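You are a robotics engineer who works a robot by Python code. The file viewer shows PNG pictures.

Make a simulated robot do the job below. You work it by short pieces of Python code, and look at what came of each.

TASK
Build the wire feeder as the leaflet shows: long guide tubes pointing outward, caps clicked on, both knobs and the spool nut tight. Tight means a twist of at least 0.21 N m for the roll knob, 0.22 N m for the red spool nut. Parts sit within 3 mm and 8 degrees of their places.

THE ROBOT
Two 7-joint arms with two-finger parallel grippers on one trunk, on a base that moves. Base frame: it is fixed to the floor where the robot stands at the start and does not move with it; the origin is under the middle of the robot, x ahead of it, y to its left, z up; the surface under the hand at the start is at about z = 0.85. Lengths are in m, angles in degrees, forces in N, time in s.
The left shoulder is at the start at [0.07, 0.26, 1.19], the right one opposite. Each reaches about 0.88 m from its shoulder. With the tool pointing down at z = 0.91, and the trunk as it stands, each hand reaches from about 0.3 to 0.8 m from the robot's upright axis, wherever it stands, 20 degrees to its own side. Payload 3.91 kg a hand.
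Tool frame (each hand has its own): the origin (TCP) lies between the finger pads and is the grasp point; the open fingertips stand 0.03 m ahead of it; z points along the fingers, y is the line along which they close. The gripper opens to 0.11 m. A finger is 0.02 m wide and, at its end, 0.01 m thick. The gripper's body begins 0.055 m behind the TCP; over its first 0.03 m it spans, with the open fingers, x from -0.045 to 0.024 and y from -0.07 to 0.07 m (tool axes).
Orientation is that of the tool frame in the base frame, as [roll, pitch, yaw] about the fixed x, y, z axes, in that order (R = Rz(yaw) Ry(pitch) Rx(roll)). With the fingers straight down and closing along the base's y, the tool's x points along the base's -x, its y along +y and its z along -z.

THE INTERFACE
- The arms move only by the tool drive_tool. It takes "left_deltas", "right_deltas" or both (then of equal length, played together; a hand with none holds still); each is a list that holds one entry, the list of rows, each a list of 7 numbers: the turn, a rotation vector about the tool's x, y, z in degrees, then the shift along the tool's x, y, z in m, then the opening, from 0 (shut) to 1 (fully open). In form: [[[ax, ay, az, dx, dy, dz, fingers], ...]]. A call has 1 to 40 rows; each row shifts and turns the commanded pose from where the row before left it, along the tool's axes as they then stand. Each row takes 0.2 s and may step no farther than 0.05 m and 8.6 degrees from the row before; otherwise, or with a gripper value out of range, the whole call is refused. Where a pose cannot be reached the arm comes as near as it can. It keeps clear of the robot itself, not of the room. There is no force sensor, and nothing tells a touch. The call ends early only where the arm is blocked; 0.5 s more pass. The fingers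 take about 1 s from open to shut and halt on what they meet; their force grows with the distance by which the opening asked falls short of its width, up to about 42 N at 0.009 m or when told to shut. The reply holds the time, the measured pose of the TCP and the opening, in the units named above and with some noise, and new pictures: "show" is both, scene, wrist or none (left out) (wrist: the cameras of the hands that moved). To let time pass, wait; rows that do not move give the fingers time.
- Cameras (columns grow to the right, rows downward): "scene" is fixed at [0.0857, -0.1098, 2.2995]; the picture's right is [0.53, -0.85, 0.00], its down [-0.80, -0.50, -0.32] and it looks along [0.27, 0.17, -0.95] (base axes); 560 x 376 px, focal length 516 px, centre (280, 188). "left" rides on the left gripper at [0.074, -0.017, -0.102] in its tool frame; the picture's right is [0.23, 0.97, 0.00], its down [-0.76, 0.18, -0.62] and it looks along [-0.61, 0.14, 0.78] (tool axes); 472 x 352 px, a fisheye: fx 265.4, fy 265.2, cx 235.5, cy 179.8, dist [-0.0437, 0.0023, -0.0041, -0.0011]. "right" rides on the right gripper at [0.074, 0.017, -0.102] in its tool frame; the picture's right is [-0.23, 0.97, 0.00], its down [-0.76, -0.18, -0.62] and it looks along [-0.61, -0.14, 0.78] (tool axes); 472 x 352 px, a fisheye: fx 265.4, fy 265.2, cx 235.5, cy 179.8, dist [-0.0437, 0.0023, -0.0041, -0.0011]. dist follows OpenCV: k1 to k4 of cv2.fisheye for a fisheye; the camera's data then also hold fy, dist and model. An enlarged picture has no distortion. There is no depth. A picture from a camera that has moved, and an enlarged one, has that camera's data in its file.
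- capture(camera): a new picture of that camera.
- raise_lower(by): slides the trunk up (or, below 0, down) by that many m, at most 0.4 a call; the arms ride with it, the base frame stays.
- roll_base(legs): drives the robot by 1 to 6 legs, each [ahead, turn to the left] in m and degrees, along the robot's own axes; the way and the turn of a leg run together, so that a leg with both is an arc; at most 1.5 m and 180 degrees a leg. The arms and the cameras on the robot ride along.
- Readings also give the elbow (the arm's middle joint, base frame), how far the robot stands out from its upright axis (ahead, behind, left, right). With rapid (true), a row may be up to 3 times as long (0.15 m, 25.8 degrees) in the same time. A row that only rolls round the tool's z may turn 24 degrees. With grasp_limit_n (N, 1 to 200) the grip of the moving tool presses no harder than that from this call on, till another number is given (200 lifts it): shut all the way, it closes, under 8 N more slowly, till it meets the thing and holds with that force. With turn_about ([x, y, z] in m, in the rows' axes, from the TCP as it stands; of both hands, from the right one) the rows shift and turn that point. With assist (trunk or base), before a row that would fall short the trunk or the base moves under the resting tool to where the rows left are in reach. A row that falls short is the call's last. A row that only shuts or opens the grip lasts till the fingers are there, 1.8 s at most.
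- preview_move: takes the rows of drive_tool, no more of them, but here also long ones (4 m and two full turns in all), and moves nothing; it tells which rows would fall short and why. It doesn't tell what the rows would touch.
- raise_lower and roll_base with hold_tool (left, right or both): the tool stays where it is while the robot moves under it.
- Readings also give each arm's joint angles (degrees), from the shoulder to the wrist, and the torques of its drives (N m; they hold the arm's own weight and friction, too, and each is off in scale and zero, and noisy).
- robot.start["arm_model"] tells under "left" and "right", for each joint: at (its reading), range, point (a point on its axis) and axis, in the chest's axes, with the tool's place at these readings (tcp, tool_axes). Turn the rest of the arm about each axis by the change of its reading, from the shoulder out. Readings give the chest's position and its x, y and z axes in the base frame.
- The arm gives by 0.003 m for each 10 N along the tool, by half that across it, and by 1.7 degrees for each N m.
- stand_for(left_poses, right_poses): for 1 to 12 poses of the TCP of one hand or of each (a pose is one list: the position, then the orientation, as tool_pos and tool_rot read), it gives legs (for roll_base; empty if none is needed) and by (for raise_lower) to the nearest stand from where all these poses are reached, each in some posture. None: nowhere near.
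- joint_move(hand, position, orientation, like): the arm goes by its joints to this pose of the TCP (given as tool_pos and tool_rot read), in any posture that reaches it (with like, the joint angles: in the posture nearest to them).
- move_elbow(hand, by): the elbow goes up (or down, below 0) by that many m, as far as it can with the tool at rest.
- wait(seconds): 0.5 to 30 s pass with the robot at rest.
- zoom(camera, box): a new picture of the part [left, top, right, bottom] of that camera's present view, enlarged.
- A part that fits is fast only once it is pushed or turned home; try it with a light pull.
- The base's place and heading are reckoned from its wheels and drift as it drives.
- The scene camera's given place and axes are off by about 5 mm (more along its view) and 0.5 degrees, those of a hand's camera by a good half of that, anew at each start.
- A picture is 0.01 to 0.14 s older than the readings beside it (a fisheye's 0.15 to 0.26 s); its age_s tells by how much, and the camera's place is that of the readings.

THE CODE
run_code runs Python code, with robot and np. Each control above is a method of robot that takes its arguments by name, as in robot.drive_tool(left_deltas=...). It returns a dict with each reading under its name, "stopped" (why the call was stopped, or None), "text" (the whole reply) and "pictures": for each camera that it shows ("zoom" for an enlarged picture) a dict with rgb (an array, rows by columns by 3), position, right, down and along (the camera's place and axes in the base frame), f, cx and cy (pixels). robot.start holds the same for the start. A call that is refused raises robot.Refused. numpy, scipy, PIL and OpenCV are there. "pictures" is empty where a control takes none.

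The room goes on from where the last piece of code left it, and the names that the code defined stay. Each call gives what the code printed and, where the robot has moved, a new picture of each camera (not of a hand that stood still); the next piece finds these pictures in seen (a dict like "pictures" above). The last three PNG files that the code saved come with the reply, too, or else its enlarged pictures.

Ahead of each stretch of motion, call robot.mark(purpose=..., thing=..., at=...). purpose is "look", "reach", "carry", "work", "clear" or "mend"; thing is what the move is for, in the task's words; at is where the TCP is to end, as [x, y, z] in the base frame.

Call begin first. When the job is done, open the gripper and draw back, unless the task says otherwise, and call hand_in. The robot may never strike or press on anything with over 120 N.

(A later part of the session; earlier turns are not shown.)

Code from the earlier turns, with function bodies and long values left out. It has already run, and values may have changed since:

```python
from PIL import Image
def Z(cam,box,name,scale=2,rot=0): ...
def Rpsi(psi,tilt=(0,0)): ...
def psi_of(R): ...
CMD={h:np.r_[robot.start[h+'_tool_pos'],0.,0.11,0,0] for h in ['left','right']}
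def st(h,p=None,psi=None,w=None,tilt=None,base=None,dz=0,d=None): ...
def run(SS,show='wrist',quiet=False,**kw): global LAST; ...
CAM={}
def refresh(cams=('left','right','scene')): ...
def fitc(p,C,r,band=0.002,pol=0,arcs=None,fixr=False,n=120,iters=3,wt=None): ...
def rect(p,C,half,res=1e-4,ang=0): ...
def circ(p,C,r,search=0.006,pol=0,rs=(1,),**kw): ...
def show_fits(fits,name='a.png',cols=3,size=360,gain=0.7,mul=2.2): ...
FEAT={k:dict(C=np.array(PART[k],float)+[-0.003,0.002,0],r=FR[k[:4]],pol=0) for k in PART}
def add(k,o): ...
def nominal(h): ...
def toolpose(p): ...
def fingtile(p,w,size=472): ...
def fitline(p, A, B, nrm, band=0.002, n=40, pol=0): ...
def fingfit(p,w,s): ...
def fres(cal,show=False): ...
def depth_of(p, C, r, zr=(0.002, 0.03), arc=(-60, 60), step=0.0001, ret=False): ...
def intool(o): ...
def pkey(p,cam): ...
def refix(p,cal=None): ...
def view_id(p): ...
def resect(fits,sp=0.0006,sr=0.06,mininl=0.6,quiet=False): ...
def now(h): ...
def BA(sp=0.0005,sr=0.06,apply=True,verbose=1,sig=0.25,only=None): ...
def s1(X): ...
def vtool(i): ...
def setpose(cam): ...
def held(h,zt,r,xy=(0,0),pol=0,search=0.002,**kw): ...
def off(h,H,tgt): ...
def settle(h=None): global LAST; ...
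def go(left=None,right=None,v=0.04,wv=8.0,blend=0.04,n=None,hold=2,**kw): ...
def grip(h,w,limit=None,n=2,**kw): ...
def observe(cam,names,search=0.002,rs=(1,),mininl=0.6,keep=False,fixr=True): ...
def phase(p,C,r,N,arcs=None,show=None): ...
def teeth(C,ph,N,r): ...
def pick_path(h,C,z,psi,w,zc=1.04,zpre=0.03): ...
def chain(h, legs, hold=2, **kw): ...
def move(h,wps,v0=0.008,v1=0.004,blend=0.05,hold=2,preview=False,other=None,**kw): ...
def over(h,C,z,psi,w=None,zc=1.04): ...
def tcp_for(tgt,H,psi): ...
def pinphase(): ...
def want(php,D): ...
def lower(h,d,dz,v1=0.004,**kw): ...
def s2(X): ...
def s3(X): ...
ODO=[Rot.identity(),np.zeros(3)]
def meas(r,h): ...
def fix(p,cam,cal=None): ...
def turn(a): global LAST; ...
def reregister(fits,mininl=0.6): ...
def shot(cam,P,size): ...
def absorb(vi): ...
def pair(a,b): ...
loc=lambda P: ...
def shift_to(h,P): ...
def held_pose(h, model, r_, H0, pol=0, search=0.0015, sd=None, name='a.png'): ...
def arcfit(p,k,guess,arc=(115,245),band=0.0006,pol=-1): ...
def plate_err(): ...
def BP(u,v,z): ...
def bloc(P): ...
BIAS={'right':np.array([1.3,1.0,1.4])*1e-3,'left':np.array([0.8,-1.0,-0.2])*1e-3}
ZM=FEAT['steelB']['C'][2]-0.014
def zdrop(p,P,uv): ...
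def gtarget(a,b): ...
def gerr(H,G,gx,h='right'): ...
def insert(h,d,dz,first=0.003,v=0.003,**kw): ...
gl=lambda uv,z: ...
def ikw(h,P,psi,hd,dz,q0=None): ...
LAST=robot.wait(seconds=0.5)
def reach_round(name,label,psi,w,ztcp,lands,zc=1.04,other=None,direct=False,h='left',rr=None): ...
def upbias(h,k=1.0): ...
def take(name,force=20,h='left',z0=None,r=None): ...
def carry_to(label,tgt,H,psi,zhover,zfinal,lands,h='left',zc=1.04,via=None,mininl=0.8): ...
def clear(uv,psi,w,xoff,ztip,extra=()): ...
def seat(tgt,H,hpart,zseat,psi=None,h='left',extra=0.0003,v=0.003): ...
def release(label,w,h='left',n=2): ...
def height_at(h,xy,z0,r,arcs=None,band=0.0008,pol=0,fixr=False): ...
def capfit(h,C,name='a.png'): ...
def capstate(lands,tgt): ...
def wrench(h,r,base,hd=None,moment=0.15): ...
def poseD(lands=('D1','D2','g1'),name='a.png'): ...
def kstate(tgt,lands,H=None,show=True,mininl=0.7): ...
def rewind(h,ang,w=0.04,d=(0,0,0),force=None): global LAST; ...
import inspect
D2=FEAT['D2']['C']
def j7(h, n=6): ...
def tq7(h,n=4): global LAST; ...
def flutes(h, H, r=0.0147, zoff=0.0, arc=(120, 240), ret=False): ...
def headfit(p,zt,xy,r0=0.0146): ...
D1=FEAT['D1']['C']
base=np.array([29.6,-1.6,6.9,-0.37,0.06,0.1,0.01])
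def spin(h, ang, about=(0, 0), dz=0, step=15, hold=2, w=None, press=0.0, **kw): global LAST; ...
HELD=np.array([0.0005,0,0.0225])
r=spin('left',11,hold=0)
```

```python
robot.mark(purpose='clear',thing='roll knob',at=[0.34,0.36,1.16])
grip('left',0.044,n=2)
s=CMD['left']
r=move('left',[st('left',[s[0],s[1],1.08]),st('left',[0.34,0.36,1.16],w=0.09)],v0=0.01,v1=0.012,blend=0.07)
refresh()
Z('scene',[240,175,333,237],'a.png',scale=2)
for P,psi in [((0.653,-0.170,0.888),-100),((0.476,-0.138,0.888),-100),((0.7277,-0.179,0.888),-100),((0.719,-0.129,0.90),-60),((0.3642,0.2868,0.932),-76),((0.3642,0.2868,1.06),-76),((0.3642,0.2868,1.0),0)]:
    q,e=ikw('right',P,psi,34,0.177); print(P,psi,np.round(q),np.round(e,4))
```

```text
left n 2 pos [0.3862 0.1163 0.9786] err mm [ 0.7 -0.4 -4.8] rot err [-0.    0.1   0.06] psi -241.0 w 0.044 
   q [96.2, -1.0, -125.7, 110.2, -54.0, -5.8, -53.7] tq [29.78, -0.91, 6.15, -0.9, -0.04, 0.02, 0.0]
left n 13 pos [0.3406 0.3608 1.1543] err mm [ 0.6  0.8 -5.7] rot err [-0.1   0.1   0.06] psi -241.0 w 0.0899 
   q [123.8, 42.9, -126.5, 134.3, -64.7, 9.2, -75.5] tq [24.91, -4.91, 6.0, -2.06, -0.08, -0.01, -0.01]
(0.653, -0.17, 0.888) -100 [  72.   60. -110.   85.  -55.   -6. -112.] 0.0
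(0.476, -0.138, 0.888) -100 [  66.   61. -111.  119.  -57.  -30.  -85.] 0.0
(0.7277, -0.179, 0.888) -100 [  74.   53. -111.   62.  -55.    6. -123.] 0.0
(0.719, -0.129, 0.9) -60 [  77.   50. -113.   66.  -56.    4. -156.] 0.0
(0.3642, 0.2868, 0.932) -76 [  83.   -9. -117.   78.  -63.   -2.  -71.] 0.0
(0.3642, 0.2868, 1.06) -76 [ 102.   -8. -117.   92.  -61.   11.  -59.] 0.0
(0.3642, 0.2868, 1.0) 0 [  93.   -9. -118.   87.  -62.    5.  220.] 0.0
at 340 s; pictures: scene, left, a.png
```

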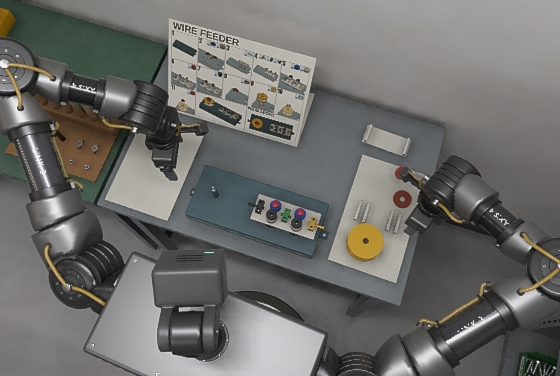

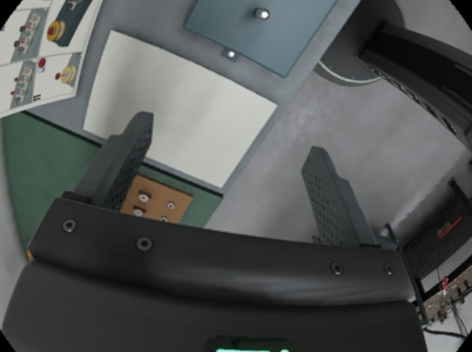

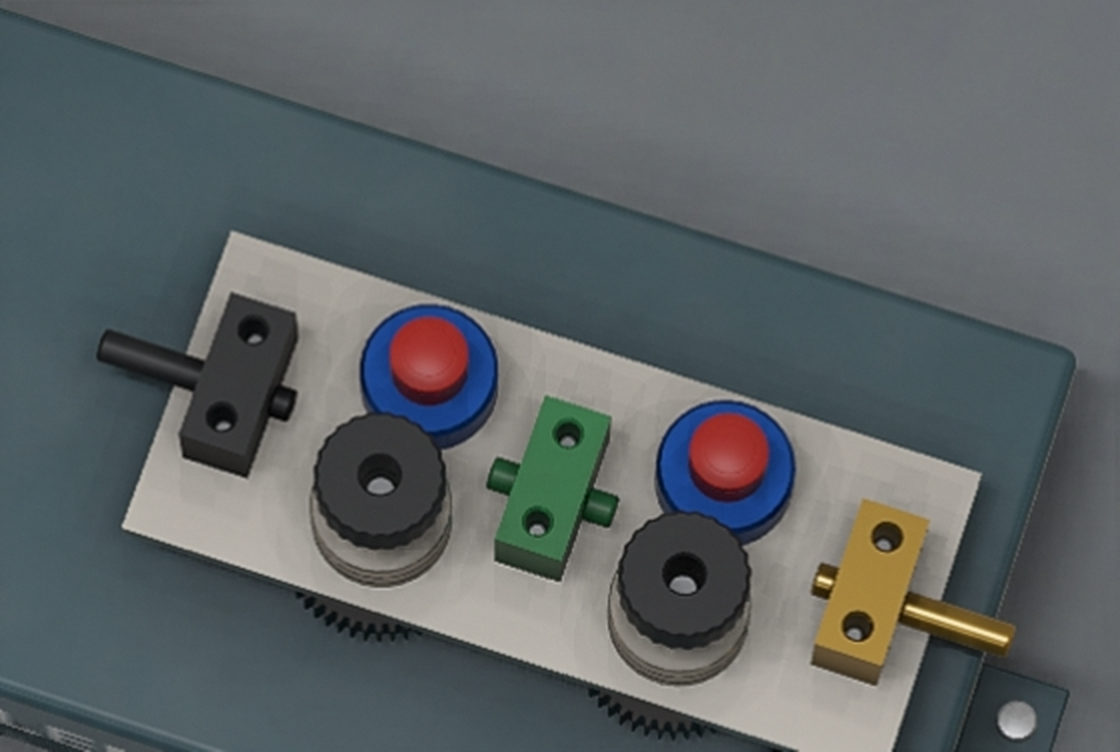

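```python
def turn(a,**kw):
    global LAST
    r=robot.roll_base(legs=[[0,a]],**kw); print(r['text']); LAST=robot.wait(seconds=0.5)
    for h in CMD:
        p,R=meas(LAST,h); CMD[h][:3]=p; CMD[h][3]+=((psi_of(R)-CMD[h][3]-a+180)%360-180)+a
    refresh(); print(CMD)
print({k:(np.round(v['C'],4),round(v['r'],4),v['pol']) for k,v in FEAT.items()})
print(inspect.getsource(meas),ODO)
robot.mark(purpose='reach',thing='brake disc',at=[0.53,-0.21,1.13])
turn(24,hold_tool='right')
Image.fromarray(CAM['right']['rgb']).resize((944,704)).save('a.png')
```

```text
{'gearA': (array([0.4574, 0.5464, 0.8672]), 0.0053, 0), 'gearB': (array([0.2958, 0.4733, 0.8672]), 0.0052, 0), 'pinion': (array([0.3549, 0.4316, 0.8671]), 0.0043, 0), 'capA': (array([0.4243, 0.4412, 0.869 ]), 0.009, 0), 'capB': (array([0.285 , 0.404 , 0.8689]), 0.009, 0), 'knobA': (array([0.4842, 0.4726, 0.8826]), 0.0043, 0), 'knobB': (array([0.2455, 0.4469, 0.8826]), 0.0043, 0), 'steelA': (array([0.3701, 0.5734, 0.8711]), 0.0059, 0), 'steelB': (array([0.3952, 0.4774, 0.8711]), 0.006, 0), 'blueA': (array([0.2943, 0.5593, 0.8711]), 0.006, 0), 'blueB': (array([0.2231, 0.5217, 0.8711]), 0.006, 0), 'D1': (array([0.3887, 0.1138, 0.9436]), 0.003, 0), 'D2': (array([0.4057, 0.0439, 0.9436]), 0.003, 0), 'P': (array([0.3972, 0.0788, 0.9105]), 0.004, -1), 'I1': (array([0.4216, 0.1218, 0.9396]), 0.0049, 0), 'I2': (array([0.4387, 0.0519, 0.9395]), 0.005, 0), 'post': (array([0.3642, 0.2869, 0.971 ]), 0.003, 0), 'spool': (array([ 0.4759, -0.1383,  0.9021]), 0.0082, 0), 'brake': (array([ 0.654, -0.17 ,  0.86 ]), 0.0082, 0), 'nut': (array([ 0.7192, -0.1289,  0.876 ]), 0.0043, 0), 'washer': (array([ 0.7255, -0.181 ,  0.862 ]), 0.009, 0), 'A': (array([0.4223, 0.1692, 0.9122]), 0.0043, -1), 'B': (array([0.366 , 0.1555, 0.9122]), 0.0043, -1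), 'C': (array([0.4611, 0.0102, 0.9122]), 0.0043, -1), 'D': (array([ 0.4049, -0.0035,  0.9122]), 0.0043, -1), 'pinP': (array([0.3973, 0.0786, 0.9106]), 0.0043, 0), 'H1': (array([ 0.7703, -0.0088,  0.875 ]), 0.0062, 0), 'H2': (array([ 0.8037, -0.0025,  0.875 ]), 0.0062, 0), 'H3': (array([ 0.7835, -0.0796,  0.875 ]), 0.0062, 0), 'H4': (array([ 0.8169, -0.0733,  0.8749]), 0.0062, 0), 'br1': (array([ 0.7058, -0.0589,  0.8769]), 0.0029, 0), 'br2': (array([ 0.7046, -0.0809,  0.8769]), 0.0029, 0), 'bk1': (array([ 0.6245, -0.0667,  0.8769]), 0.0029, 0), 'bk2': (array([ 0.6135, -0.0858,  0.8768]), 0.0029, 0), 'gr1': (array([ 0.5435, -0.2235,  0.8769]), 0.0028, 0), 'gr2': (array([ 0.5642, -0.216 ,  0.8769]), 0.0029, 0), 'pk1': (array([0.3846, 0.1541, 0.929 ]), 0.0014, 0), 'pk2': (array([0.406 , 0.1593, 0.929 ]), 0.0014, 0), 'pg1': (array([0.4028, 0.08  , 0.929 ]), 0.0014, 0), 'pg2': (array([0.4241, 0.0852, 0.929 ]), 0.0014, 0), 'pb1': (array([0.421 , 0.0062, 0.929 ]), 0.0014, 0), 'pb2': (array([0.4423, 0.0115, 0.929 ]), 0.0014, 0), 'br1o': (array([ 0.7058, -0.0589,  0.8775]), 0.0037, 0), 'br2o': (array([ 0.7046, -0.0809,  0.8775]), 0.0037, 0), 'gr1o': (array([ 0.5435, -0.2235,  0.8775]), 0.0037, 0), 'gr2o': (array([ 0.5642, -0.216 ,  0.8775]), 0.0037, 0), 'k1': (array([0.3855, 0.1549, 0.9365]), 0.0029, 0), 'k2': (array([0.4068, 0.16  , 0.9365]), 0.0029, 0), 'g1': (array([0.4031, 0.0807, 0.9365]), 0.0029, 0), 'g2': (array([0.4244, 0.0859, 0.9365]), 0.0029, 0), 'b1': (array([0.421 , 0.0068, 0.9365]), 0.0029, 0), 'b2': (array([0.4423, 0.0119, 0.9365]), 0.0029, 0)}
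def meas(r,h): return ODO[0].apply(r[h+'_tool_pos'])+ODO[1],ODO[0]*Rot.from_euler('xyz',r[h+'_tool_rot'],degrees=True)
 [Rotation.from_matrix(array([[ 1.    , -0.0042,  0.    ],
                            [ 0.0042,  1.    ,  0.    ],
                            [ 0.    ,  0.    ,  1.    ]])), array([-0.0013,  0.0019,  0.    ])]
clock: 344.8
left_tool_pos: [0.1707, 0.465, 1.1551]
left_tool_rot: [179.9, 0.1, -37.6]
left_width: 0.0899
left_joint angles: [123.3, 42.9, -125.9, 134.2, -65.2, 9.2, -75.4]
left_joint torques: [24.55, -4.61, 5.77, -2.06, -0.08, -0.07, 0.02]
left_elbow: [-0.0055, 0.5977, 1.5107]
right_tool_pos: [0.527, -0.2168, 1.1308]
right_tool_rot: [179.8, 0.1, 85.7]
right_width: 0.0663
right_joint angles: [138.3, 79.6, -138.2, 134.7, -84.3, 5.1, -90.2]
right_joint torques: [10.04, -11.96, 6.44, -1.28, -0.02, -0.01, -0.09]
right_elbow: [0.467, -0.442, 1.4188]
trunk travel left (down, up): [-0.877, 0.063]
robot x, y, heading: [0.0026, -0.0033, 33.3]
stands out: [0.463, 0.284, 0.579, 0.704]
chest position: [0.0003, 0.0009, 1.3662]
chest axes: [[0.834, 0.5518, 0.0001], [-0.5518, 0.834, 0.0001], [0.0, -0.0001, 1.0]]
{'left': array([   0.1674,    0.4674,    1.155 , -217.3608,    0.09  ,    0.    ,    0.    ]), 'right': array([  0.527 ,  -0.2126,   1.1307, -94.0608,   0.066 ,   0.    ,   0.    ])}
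at 345 s; pictures: scene, left, a.png
```

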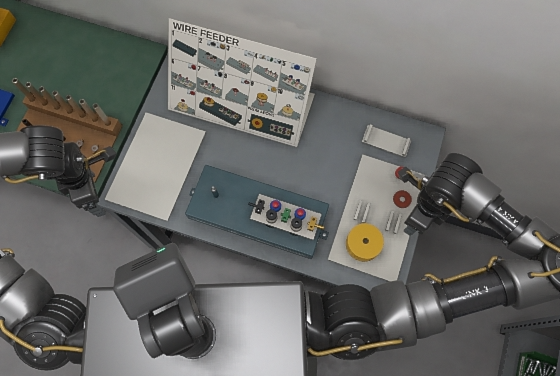

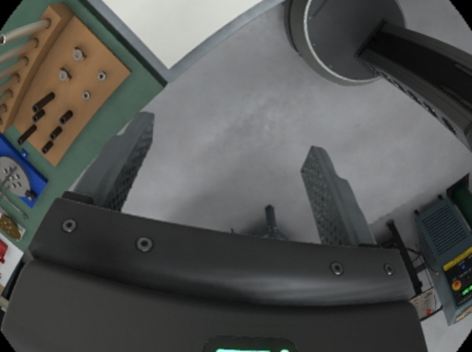

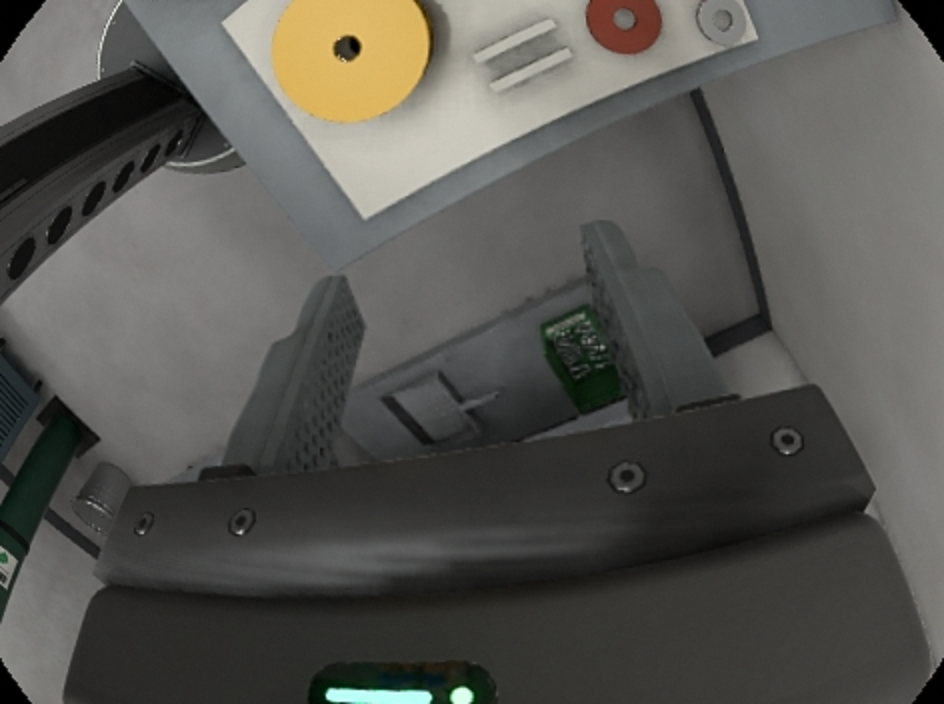

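```python
fs=observe('scene',['spool','brake','washer','nut','post'],0.004,rs=(0.92,0.96,1,1.04)); 
fr=observe('right',['spool','brake','washer'],0.012,rs=(0.92,0.96,1,1.04))
show_fits({**{'s'+k:v for k,v in fs.items()},**{'r'+k:v for k,v in fr.items()}},'a.png',cols=4,size=250)
Z('scene',[335,150,435,270],'b.png',scale=2)
```

```text
sspool [ 0.4761 -0.1385  0.9021] r 8.18 inl 1.00
sbrake [ 0.6537 -0.1696  0.86  ] r 7.45 inl 0.45
swasher [ 0.7218 -0.1799  0.862 ] r 9.48 inl 0.31
snut [ 0.7153 -0.1286  0.876 ] r 4.32 inl 0.38
spost [0.3642 0.2868 0.971 ] r 2.95 inl 1.00
rspool [ 0.4731 -0.14    0.9021] r 8.15 inl 1.00
rbrake [ 0.65   -0.1717  0.86  ] r 7.88 inl 0.72
rwasher [ 0.7251 -0.1809  0.862 ] r 8.31 inl 0.64
at 345 s; pictures: a.png, b.png
```

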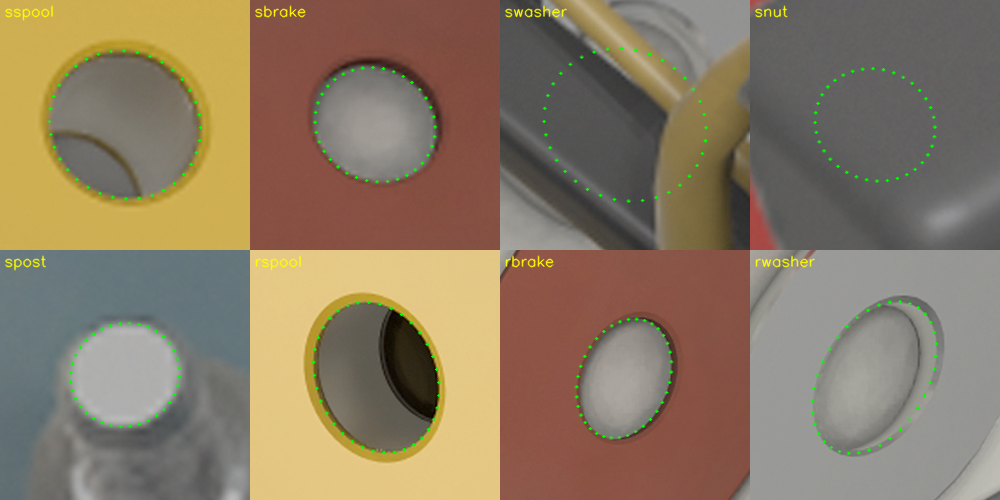

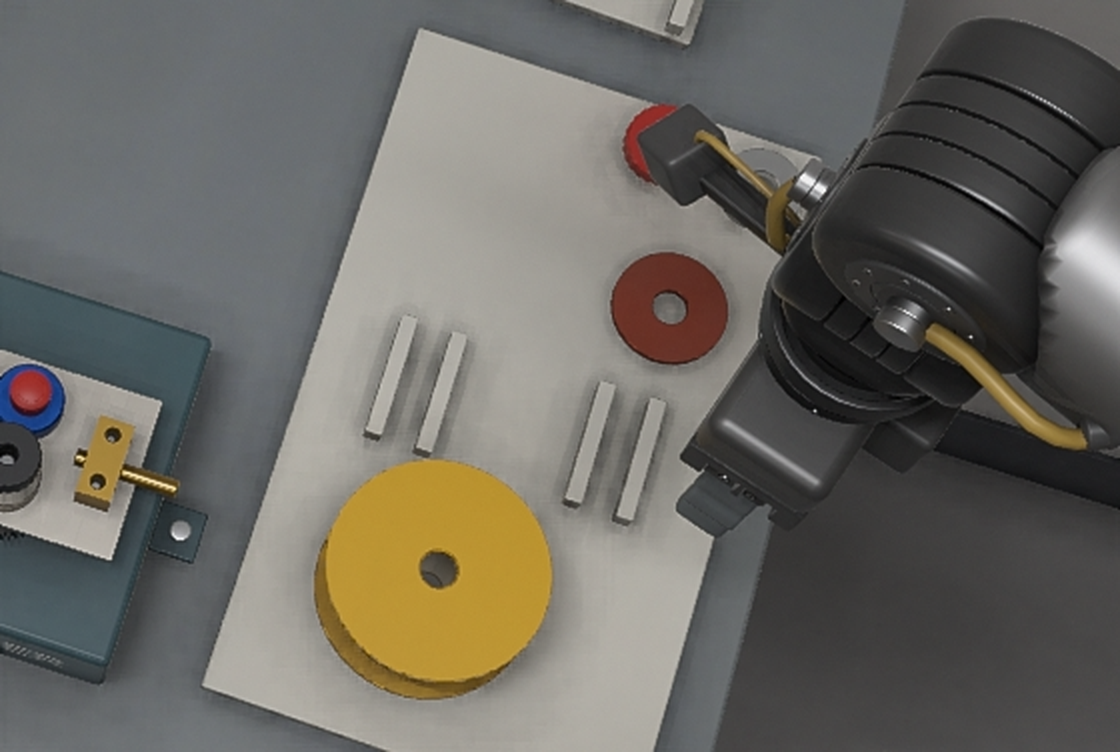

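```python
out={}
for cam in ['scene','right']:
    sh=np.array([0,0,0]) if cam=='scene' else np.array([-0.003,-0.0015,0])
    for nm,C,r in [('brakeO',(0.6535,-0.17,0.8602),0.025),('spoolO',(0.4761,-0.1385,0.9021),0.05)]:
        C=np.array(C)+sh; p=shot(cam,C,r+0.006)
        try:
            o=circ(p,C,r,0.003,0,rs=(0.96,0.98,1,1.02,1.04),arcs=[(95,265)]); o=fitc(p,o['C'],o['r'],band=0.0004); out[cam[0]+nm]=o
        except Exception as e: print(nm,e)
show_fits(out,'a.png',cols=2,size=500)
```

```text
sbrakeO [ 0.6512 -0.1693  0.8602] r 26.80 inl 0.38
sspoolO [ 0.4761 -0.1386  0.9021] r 50.05 inl 0.58
rbrakeO [ 0.6507 -0.1719  0.8602] r 27.07 inl 0.73
rspoolO [ 0.4731 -0.1399  0.9021] r 49.93 inl 0.91
at 345 s; pictures: a.png
```

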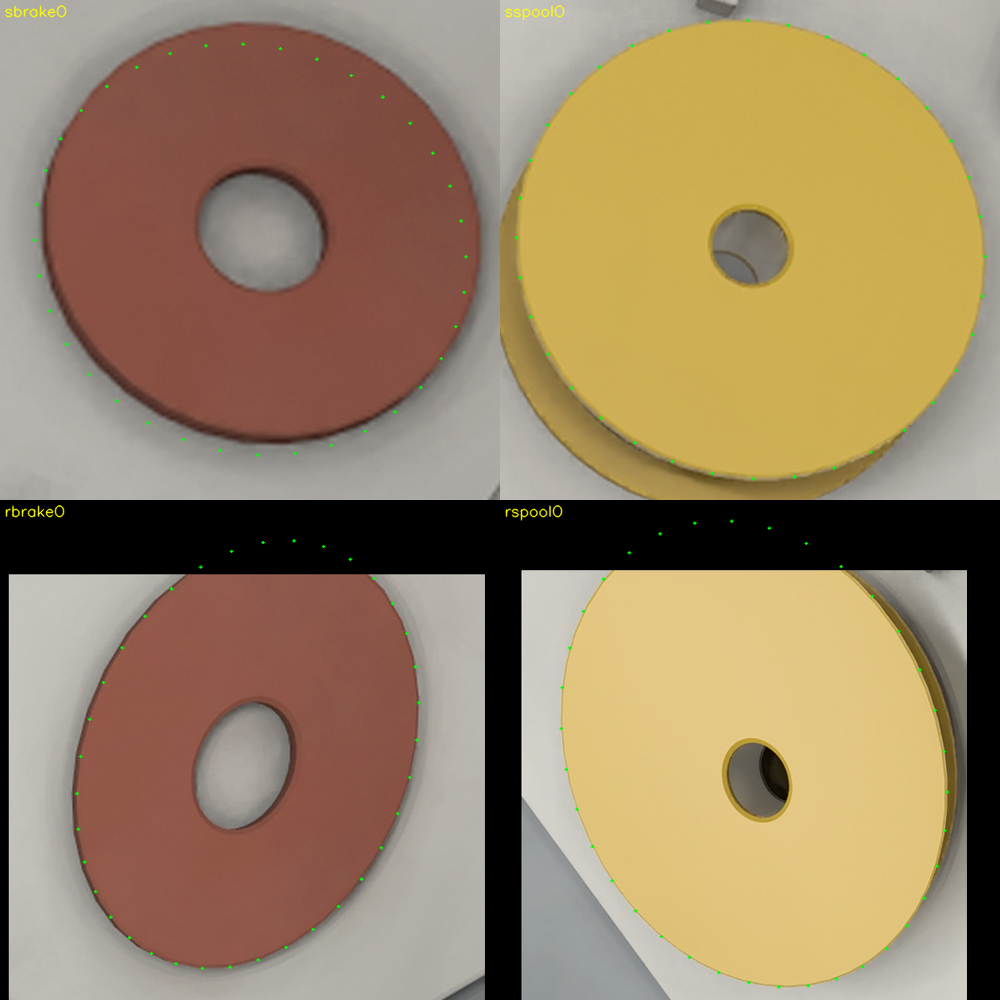

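```python
C=np.array([0.654,-0.17,0.8602]); p=shot('scene',C,0.033)
o=circ(p,C,0.027,0.002,0,arcs=[(95,265)]); print(o['C'],o['r'],o['inl'])
o2=fitc(p,o['C'],0.027,band=0.0005,arcs=[(90,270)],fixr=True); print(o2['C'],o2['r'],o2['inl'])
# lower rim on the near side gives the thickness
C0=o2['C'].copy(); C0[2]=ZM; o3=fitc(p,C0,0.027,band=0.001,arcs=[(-70,70)],fixr=True,pol=1); print(o3['C'],o3['inl'])
dr=o3['C']-np.array(p['position']); dr/=-dr[2]; print('thickness adj mm',-np.dot((o2['C']-o3['C'])[:2],dr[:2])/np.dot(dr[:2],dr[:2])*1e3)
FEAT['brakeO']=dict(C=o2['C'].copy(),r=0.027,pol=0); FEAT['brake']['C']=o2['C'].copy()
FEAT['spool']['C']=np.array([0.4761,-0.1385,0.9021])
fr2=observe('right',['spool','brakeO'],0.006)
reregister(fr2,mininl=0.5); refresh(['right'])
fr2=observe('right',['spool','brakeO','washer'],0.003); show_fits(fr2,'a.png',cols=3,size=300)
print(CMD['right'],BIAS)
```

```text
[ 0.6544 -0.1695  0.8602] 0.026973022957418467 0.9473684210526315
[ 0.6544 -0.1695  0.8602] 0.027 0.9333333333333333
[ 0.6542 -0.1695  0.8571] 0.9574468085106383
thickness adj mm -0.5706566865695671
rereg [3.33 1.94 0.32 0.68] res mm [ 0.05 -0.01 -0.05  0.01]
spool [ 0.4763 -0.1385  0.9021] r 8.19 inl 1.00
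brakeO [ 0.6542 -0.1695  0.8602] r 27.00 inl 0.73
washer [ 0.7256 -0.1778  0.862 ] r 9.00 inl 0.32
[  0.5307  -0.2108   1.1307 -93.7434   0.066    0.       0.    ] {'right': array([0.0016, 0.0008, 0.0011]), 'left': array([ 0.0024, -0.0027, -0.0008])}
at 345 s; pictures: a.png
```

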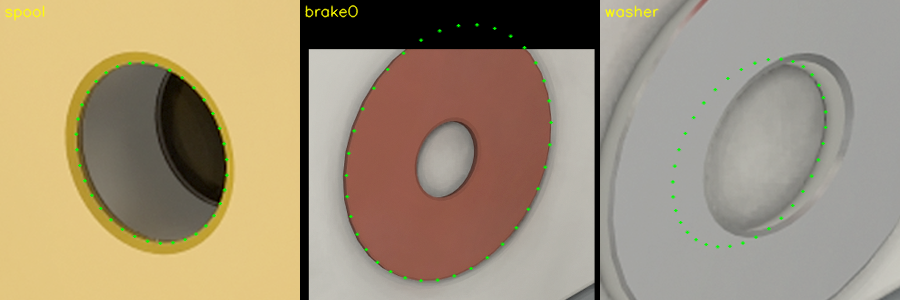

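```python
BIAS['right']=np.zeros(3)
C=FEAT['brakeO']['C']
robot.mark(purpose='reach',thing='brake disc',at=[float(C[0]),float(C[1]),0.888])
r=move('right',[st('right',[C[0],C[1],0.99],-166,0.07),st('right',[C[0],C[1],0.899],-166,0.07)],v0=0.012,v1=0.005,blend=0.08)
Image.fromarray(CAM['right']['rgb']).resize((944,704)).save('b.png')
f1=observe('right',['brakeO','spool','nut','washer'],0.004); show_fits(f1,'a.png',cols=4,size=250)
```

```text
right n 16 pos [ 0.6559 -0.1687  0.9002] err mm [1.5 0.8 1.2] rot err [0.2  0.1  0.04] psi -166.0 w 0.0703 
   q [80.8, 59.4, -122.2, 86.8, -49.6, -2.6, -42.1] tq [16.89, 3.11, 5.5, -0.31, -0.03, -0.05, -0.06]
brakeO [ 0.6537 -0.1685  0.8602] r 27.00 inl 0.47
spool [ 0.4748 -0.1367  0.9021] r 8.19 inl 0.38
nut [ 0.7214 -0.1281  0.876 ] r 4.34 inl 1.00
washer [ 0.7287 -0.1777  0.862 ] r 9.00 inl 0.37
at 349 s; pictures: scene, right, b.png, a.png
```

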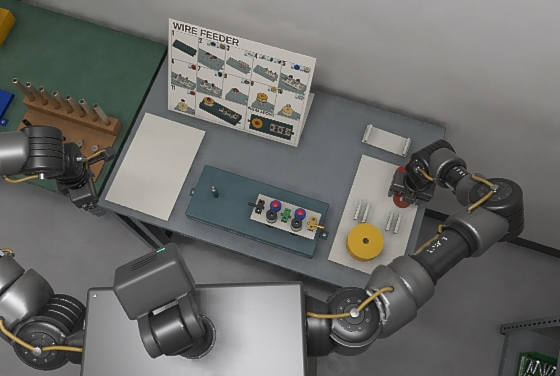

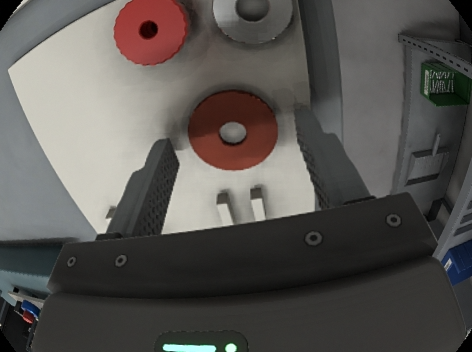

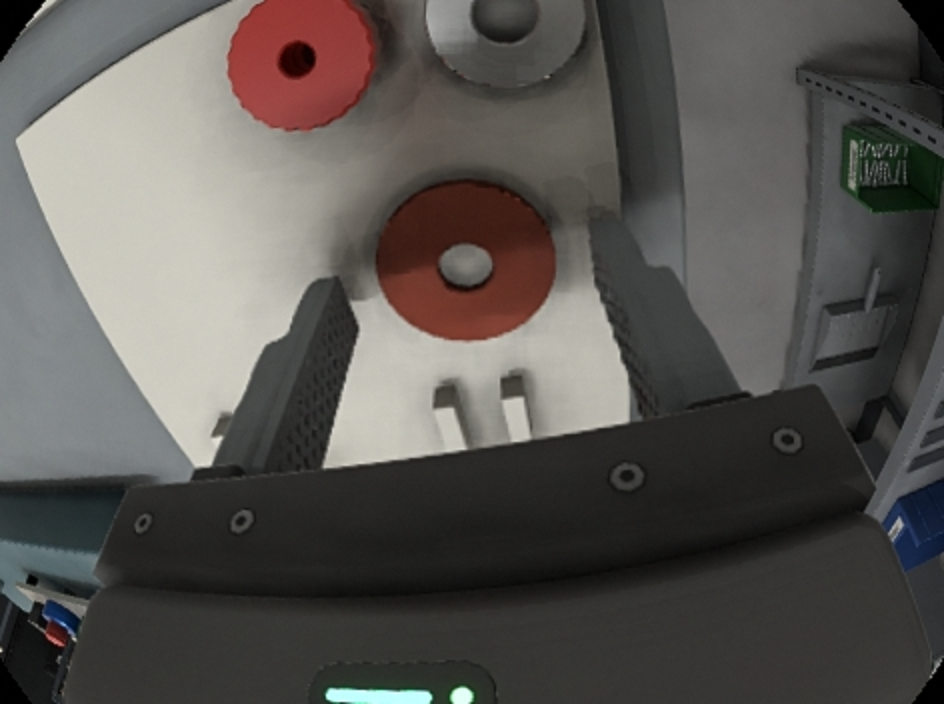

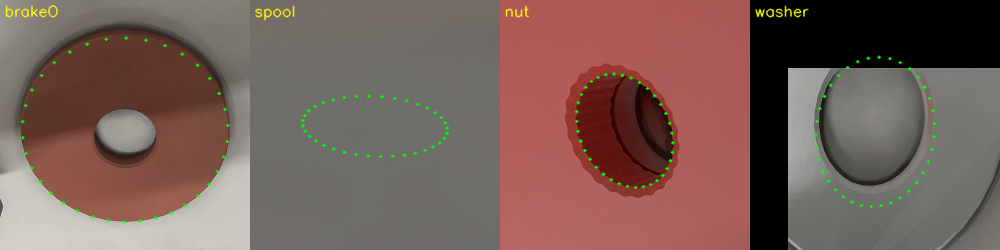

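```python
C=FEAT['brakeO']['C'].copy(); p=shot('right',C,0.031)
o=circ(p,C,0.0272,0.003,0,arcs=[(75,285)]); print('far top',o['C'],o['r'],o['inl'])
C0=o['C'].copy(); C0[2]=ZM; 
ob=fitc(p,C0,o['r'],band=0.0008,arcs=[(-70,70)],fixr=True,pol=1); print('near bottom',ob['C'],ob['inl'])
pb=shot('right',C,0.012); oi=circ(pb,o['C'],0.0082,0.001,0,arcs=[(-85,85)]); print('bore near',oi['C'],oi['r'],oi['inl'])
t,Rt=now('right'); print(t,np.degrees((Rpsi(-166).inv()*Rt).as_rotvec()),'cam',p['position'])
Image.fromarray(p['rgb']).resize((944,944),Image.LANCZOS).save('b.png')
show_fits({'o':o,'ob':ob,'oi':oi},'a.png',cols=3,size=400)
```

```text
far top [ 0.6541 -0.1685  0.8602] 0.02744932426441788 1.0
near bottom [ 0.6552 -0.169   0.8571] 0.3404255319148936
bore near [ 0.6543 -0.1685  0.8602] 0.00820414534238856 0.9298245614035088
[ 0.6566 -0.1691  0.8999] [0.3037 0.0998 0.0422] cam [ 0.7313 -0.1698  1.0009]
o [ 0.6541 -0.1685  0.8602] r 27.45 inl 1.00
ob [ 0.6552 -0.169   0.8571] r 27.45 inl 0.34
oi [ 0.6543 -0.1685  0.8602] r 8.20 inl 0.93
at 349 s; pictures: b.png, a.png
```

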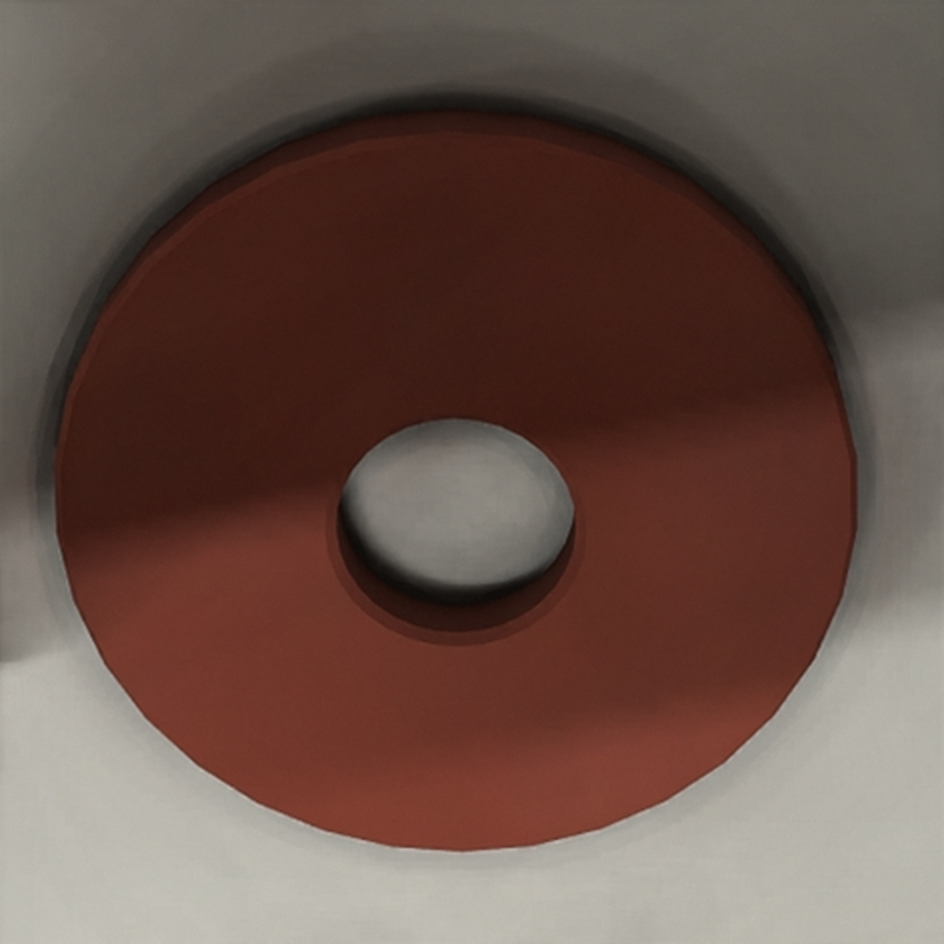

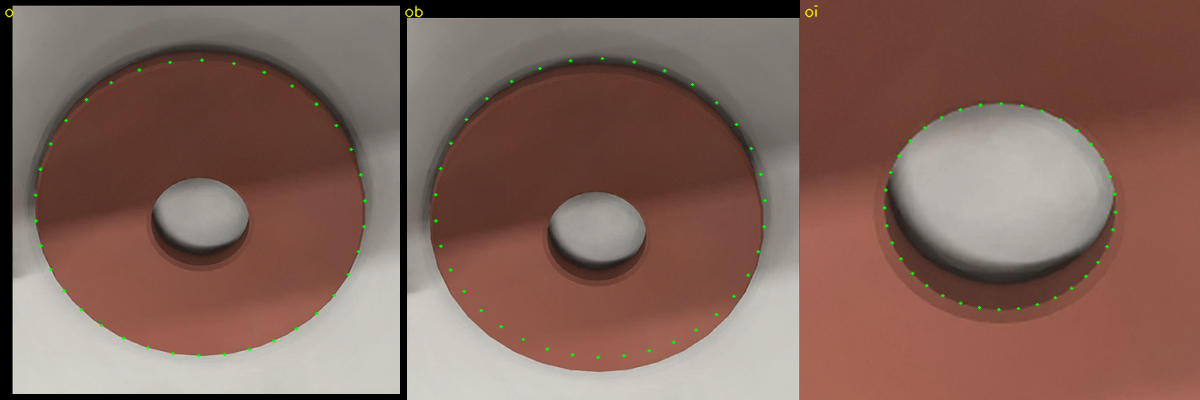

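```python
def discz(h,Cg,r,arcs=[(75,285)],search=0.003):
    # centre of a disc of known silhouette radius, in the tool frame (depth from its size)
    p=shot(h,Cg,r+0.005); o=circ(p,Cg,r,search,0,rs=(0.98,1,1.02),arcs=arcs); cam=np.array(p['position']); C=cam+(o['C']-cam)*r/o['r']
    t,Rt=toolpose(p); T=Rt.inv().apply(C-t); print('disc in tool',np.round(T*1e3,2),'world',np.round(C*1e3,2),'inl %.2f'%o['inl']); o['T']=T; o['W']=C; return o
base_r=np.array(LAST['right_joint torques'])
r=lower('right',np.array([-0.0024,0.0006]),-0.0123)
o=discz('right',np.array([0.6542,-0.1685,0.8602]),0.02745,arcs=[(105,255)])
print(wrench('right',LAST,base_r))
show_fits({'o':o},'a.png',cols=1,size=600)
```

```text
right n 5 pos [ 0.6526 -0.1682  0.8877] err mm [0.6 0.7 1. ] rot err [ 0.1   0.1  -0.06] psi -166.0 w 0.0702 
   q [79.1, 58.6, -122.1, 85.8, -48.2, -2.9, -42.2] tq [16.3, 3.97, 4.34, -0.27, -0.44, 0.01, 0.0]
disc in tool [-0.74  0.85 28.4 ] world [ 652.54 -168.29  860.39] inl 1.00
[-1.5  -0.66 -0.76  0.04 -0.02 -0.06]
o [ 0.6524 -0.1683  0.8602] r 27.49 inl 1.00
at 350 s; pictures: scene, right, a.png
```

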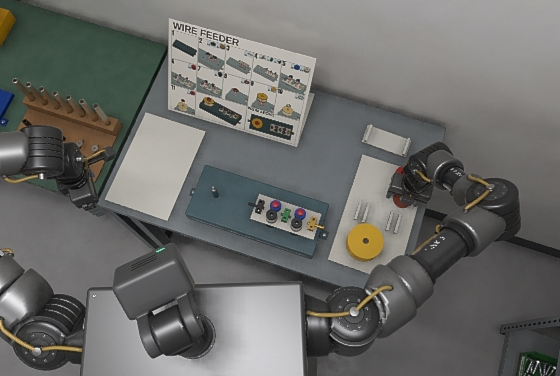

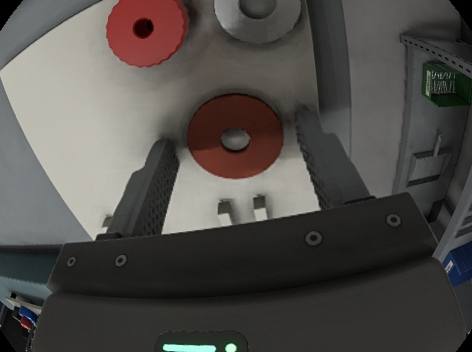

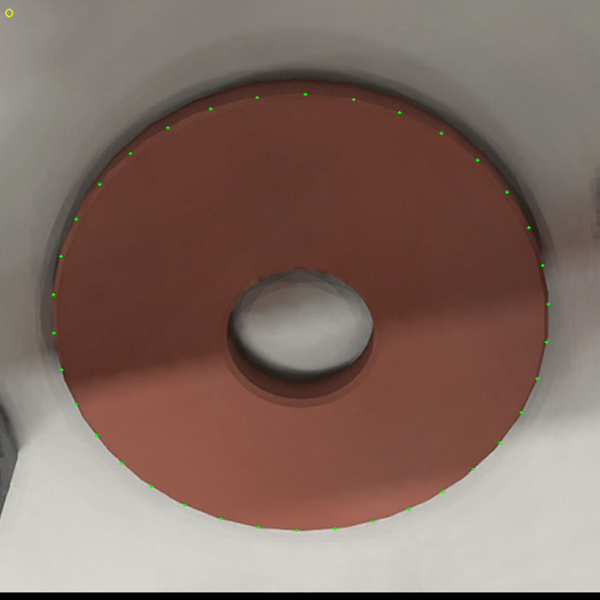

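```python
dd=Rpsi(-166).apply([-0.0006,0.0007,0.0013])
s1=st('right',d=dd,w=0.064); s2=st('right',base=s1,w=0.0)
r=run({'right':np.array([s1,s1,s2,s2,s2])},grasp_limit_n=14); CAM['right']=r['pictures']['right']
t,Rt=now('right')
o=discz('right',t+Rt.apply([0,0,0.027]),0.02745,arcs=[(115,245)])
ob=held('right',o['T'][2],0.0082,xy=o['T'][:2],arcs=[(-85,85)]); print(np.round(ob['T']*1e3,2),ob['r'],ob['inl'])
print(wrench('right',LAST,base_r))
Z('right',[150,70,330,210],'a.png',scale=2)
```

```text
right n 5 pos [ 0.6536 -0.1699  0.8882] err mm [ 2.  -0.2  2.8] rot err [ 0.1  -0.   -0.06] psi -166.0 w 0.0526 
   q [79.1, 58.7, -122.1, 85.8, -48.3, -2.8, -42.3] tq [14.81, 3.08, 3.52, -0.46, 0.0, 0.13, 0.05]
disc in tool [ 0.51 -0.38 28.42] world [ 653.71 -168.48  859.29] inl 0.93
[ 0.75 -0.4  28.42] 0.008201711987438983 0.9649122807017544
[-0.31  0.1  -7.22  0.12 -0.   -0.11]
at 352 s; pictures: scene, right, a.png
```

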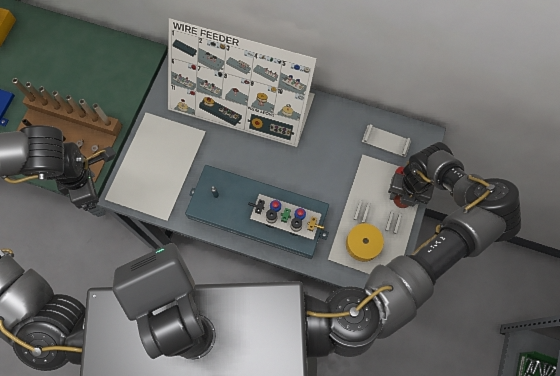

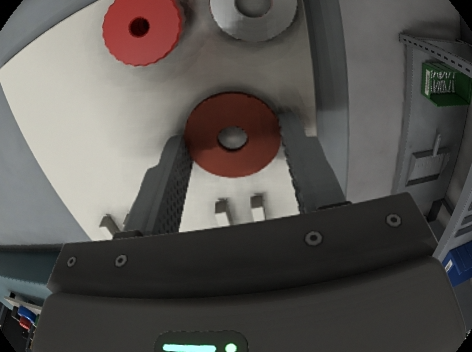

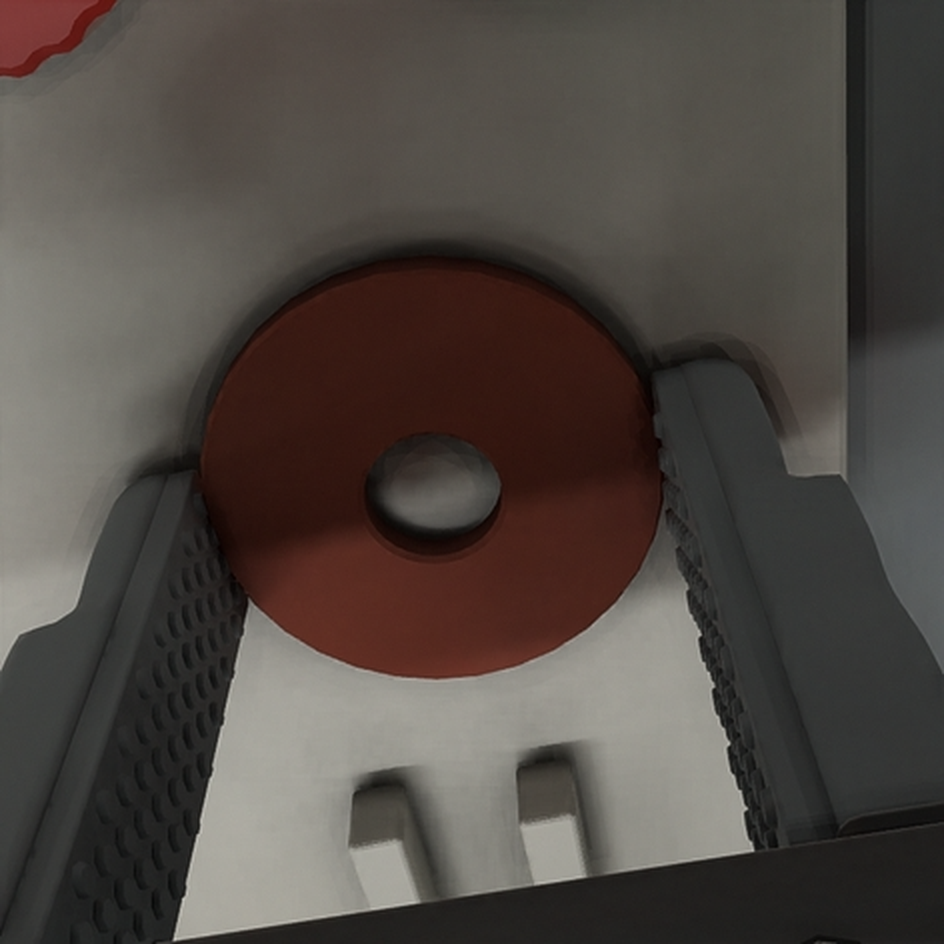

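```python
post=FEAT['post']['C']
robot.mark(purpose='carry',thing='brake disc',at=[float(post[0]),float(post[1]),0.934])
r=move('right',[st('right',dz=0.005),st('right',dz=0.016)],v0=0.003,v1=0.008,blend=0.001)
t,Rt=now('right')
o=discz('right',t+Rt.apply([0,0,0.028]),0.02745,arcs=[(115,245)])
ob=held('right',o['T'][2],0.0082,xy=o['T'][:2],arcs=[(-85,85)]); print(np.round(ob['T']*1e3,2),ob['r'],ob['inl'])
Z('right',[150,70,330,210],'a.png',scale=2)
```

```text
right n 5 pos [ 0.6534 -0.1703  0.9006] err mm [ 1.8 -0.6 -0.8] rot err [ 0.1  -0.   -0.06] psi -166.0 w 0.0526 
   q [80.8, 59.7, -121.7, 87.5, -50.3, -3.0, -42.0] tq [18.65, 3.44, 5.4, -0.74, -0.15, 0.07, -0.05]
disc in tool [ 0.68 -0.33 28.2 ] world [ 654.76 -168.36  873.06] inl 0.95
[ 1.01 -0.25 28.2 ] 0.008013965381129222 0.7017543859649122
at 353 s; pictures: scene, right, a.png
```

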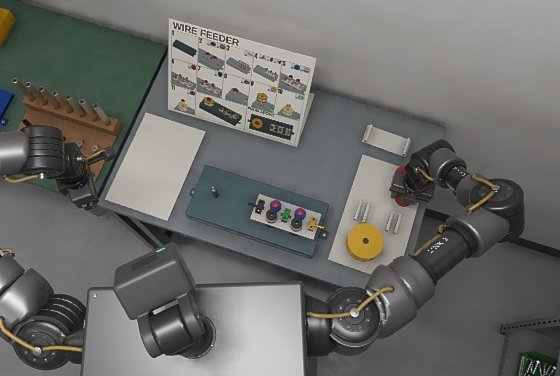

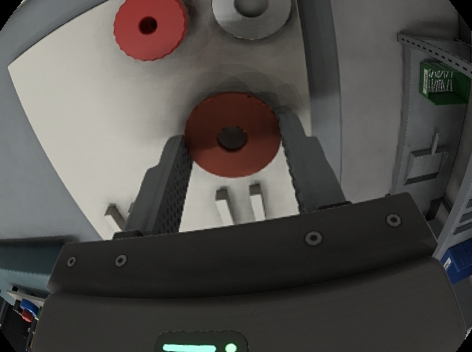

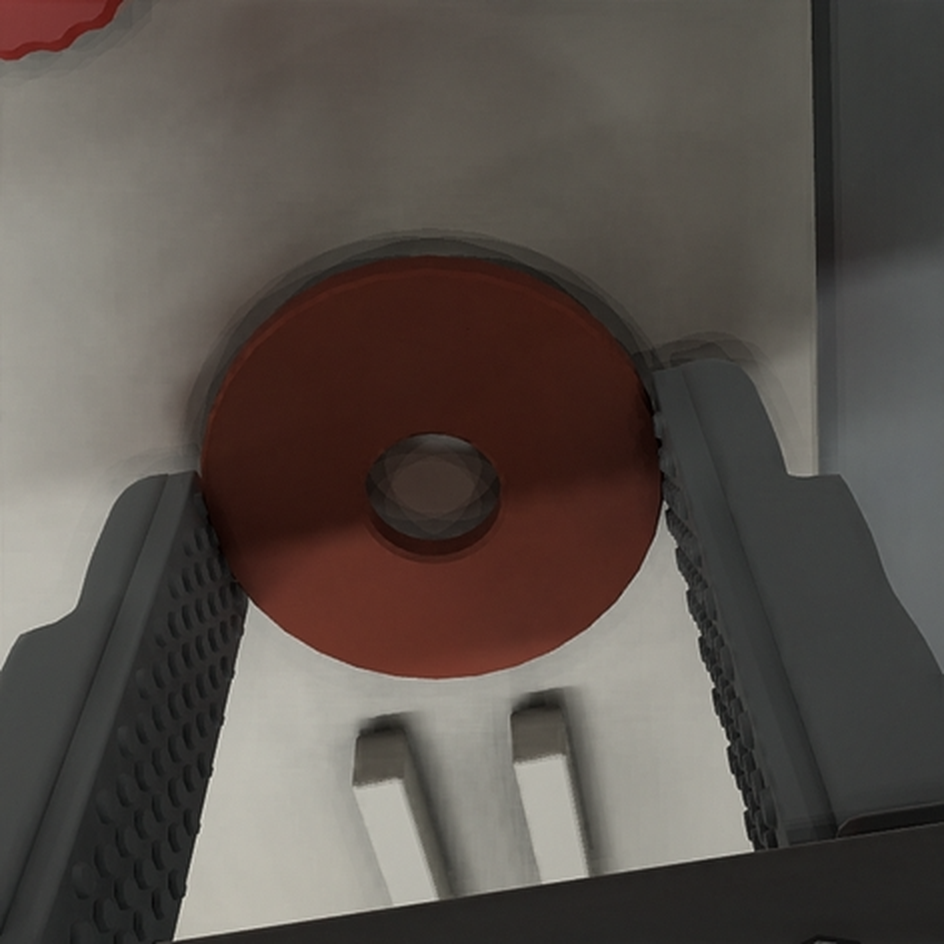

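```python
HB=np.array([0.0007,-0.0003,0.0283])
xy=tcp_for(post,HB,-166)-np.array([0.001,0.0]); s=CMD['right']
r=move('right',[st('right',[s[0],s[1],1.0]),st('right',[0.53,0.03,1.06]),st('right',[xy[0],xy[1],1.06]),st('right',[xy[0],xy[1],1.009])],v0=0.012,v1=0.004,blend=0.06)
Image.fromarray(CAM['right']['rgb']).resize((944,704)).save('b.png')
FEAT['kA']=dict(C=np.r_[D2[:2],0.9565],r=0.00432,pol=0); FEAT['kB']=dict(C=np.r_[D1[:2],0.9565],r=0.00432,pol=0)
f1=observe('right',['post','k1','k2','g1','g2','kB','kA','b1','b2'],0.006); show_fits(f1,'a.png',cols=5,size=220)
```

```text
right n 22 pos [0.3651 0.2889 1.0077] err mm [ 2.5  2.5 -1.3] rot err [ 0.    0.   -0.06] psi -166.0 w 0.0526 
   q [92.8, -7.9, -114.5, 87.6, -65.3, 3.8, 25.8] tq [23.26, 1.45, 6.07, -0.35, -0.09, -0.09, -0.01]
post [0.365  0.2879 0.971 ] r 2.95 inl 0.91
k1 [0.3866 0.1562 0.9365] r 2.86 inl 0.97
k2 [0.408  0.1613 0.9365] r 2.86 inl 0.90
g1 [0.4043 0.082  0.9365] r 2.86 inl 0.90
g2 [0.4256 0.0871 0.9365] r 2.86 inl 1.00
kB [0.3899 0.1149 0.9565] r 4.32 inl 0.79
at 358 s; pictures: scene, right, b.png, a.png
```

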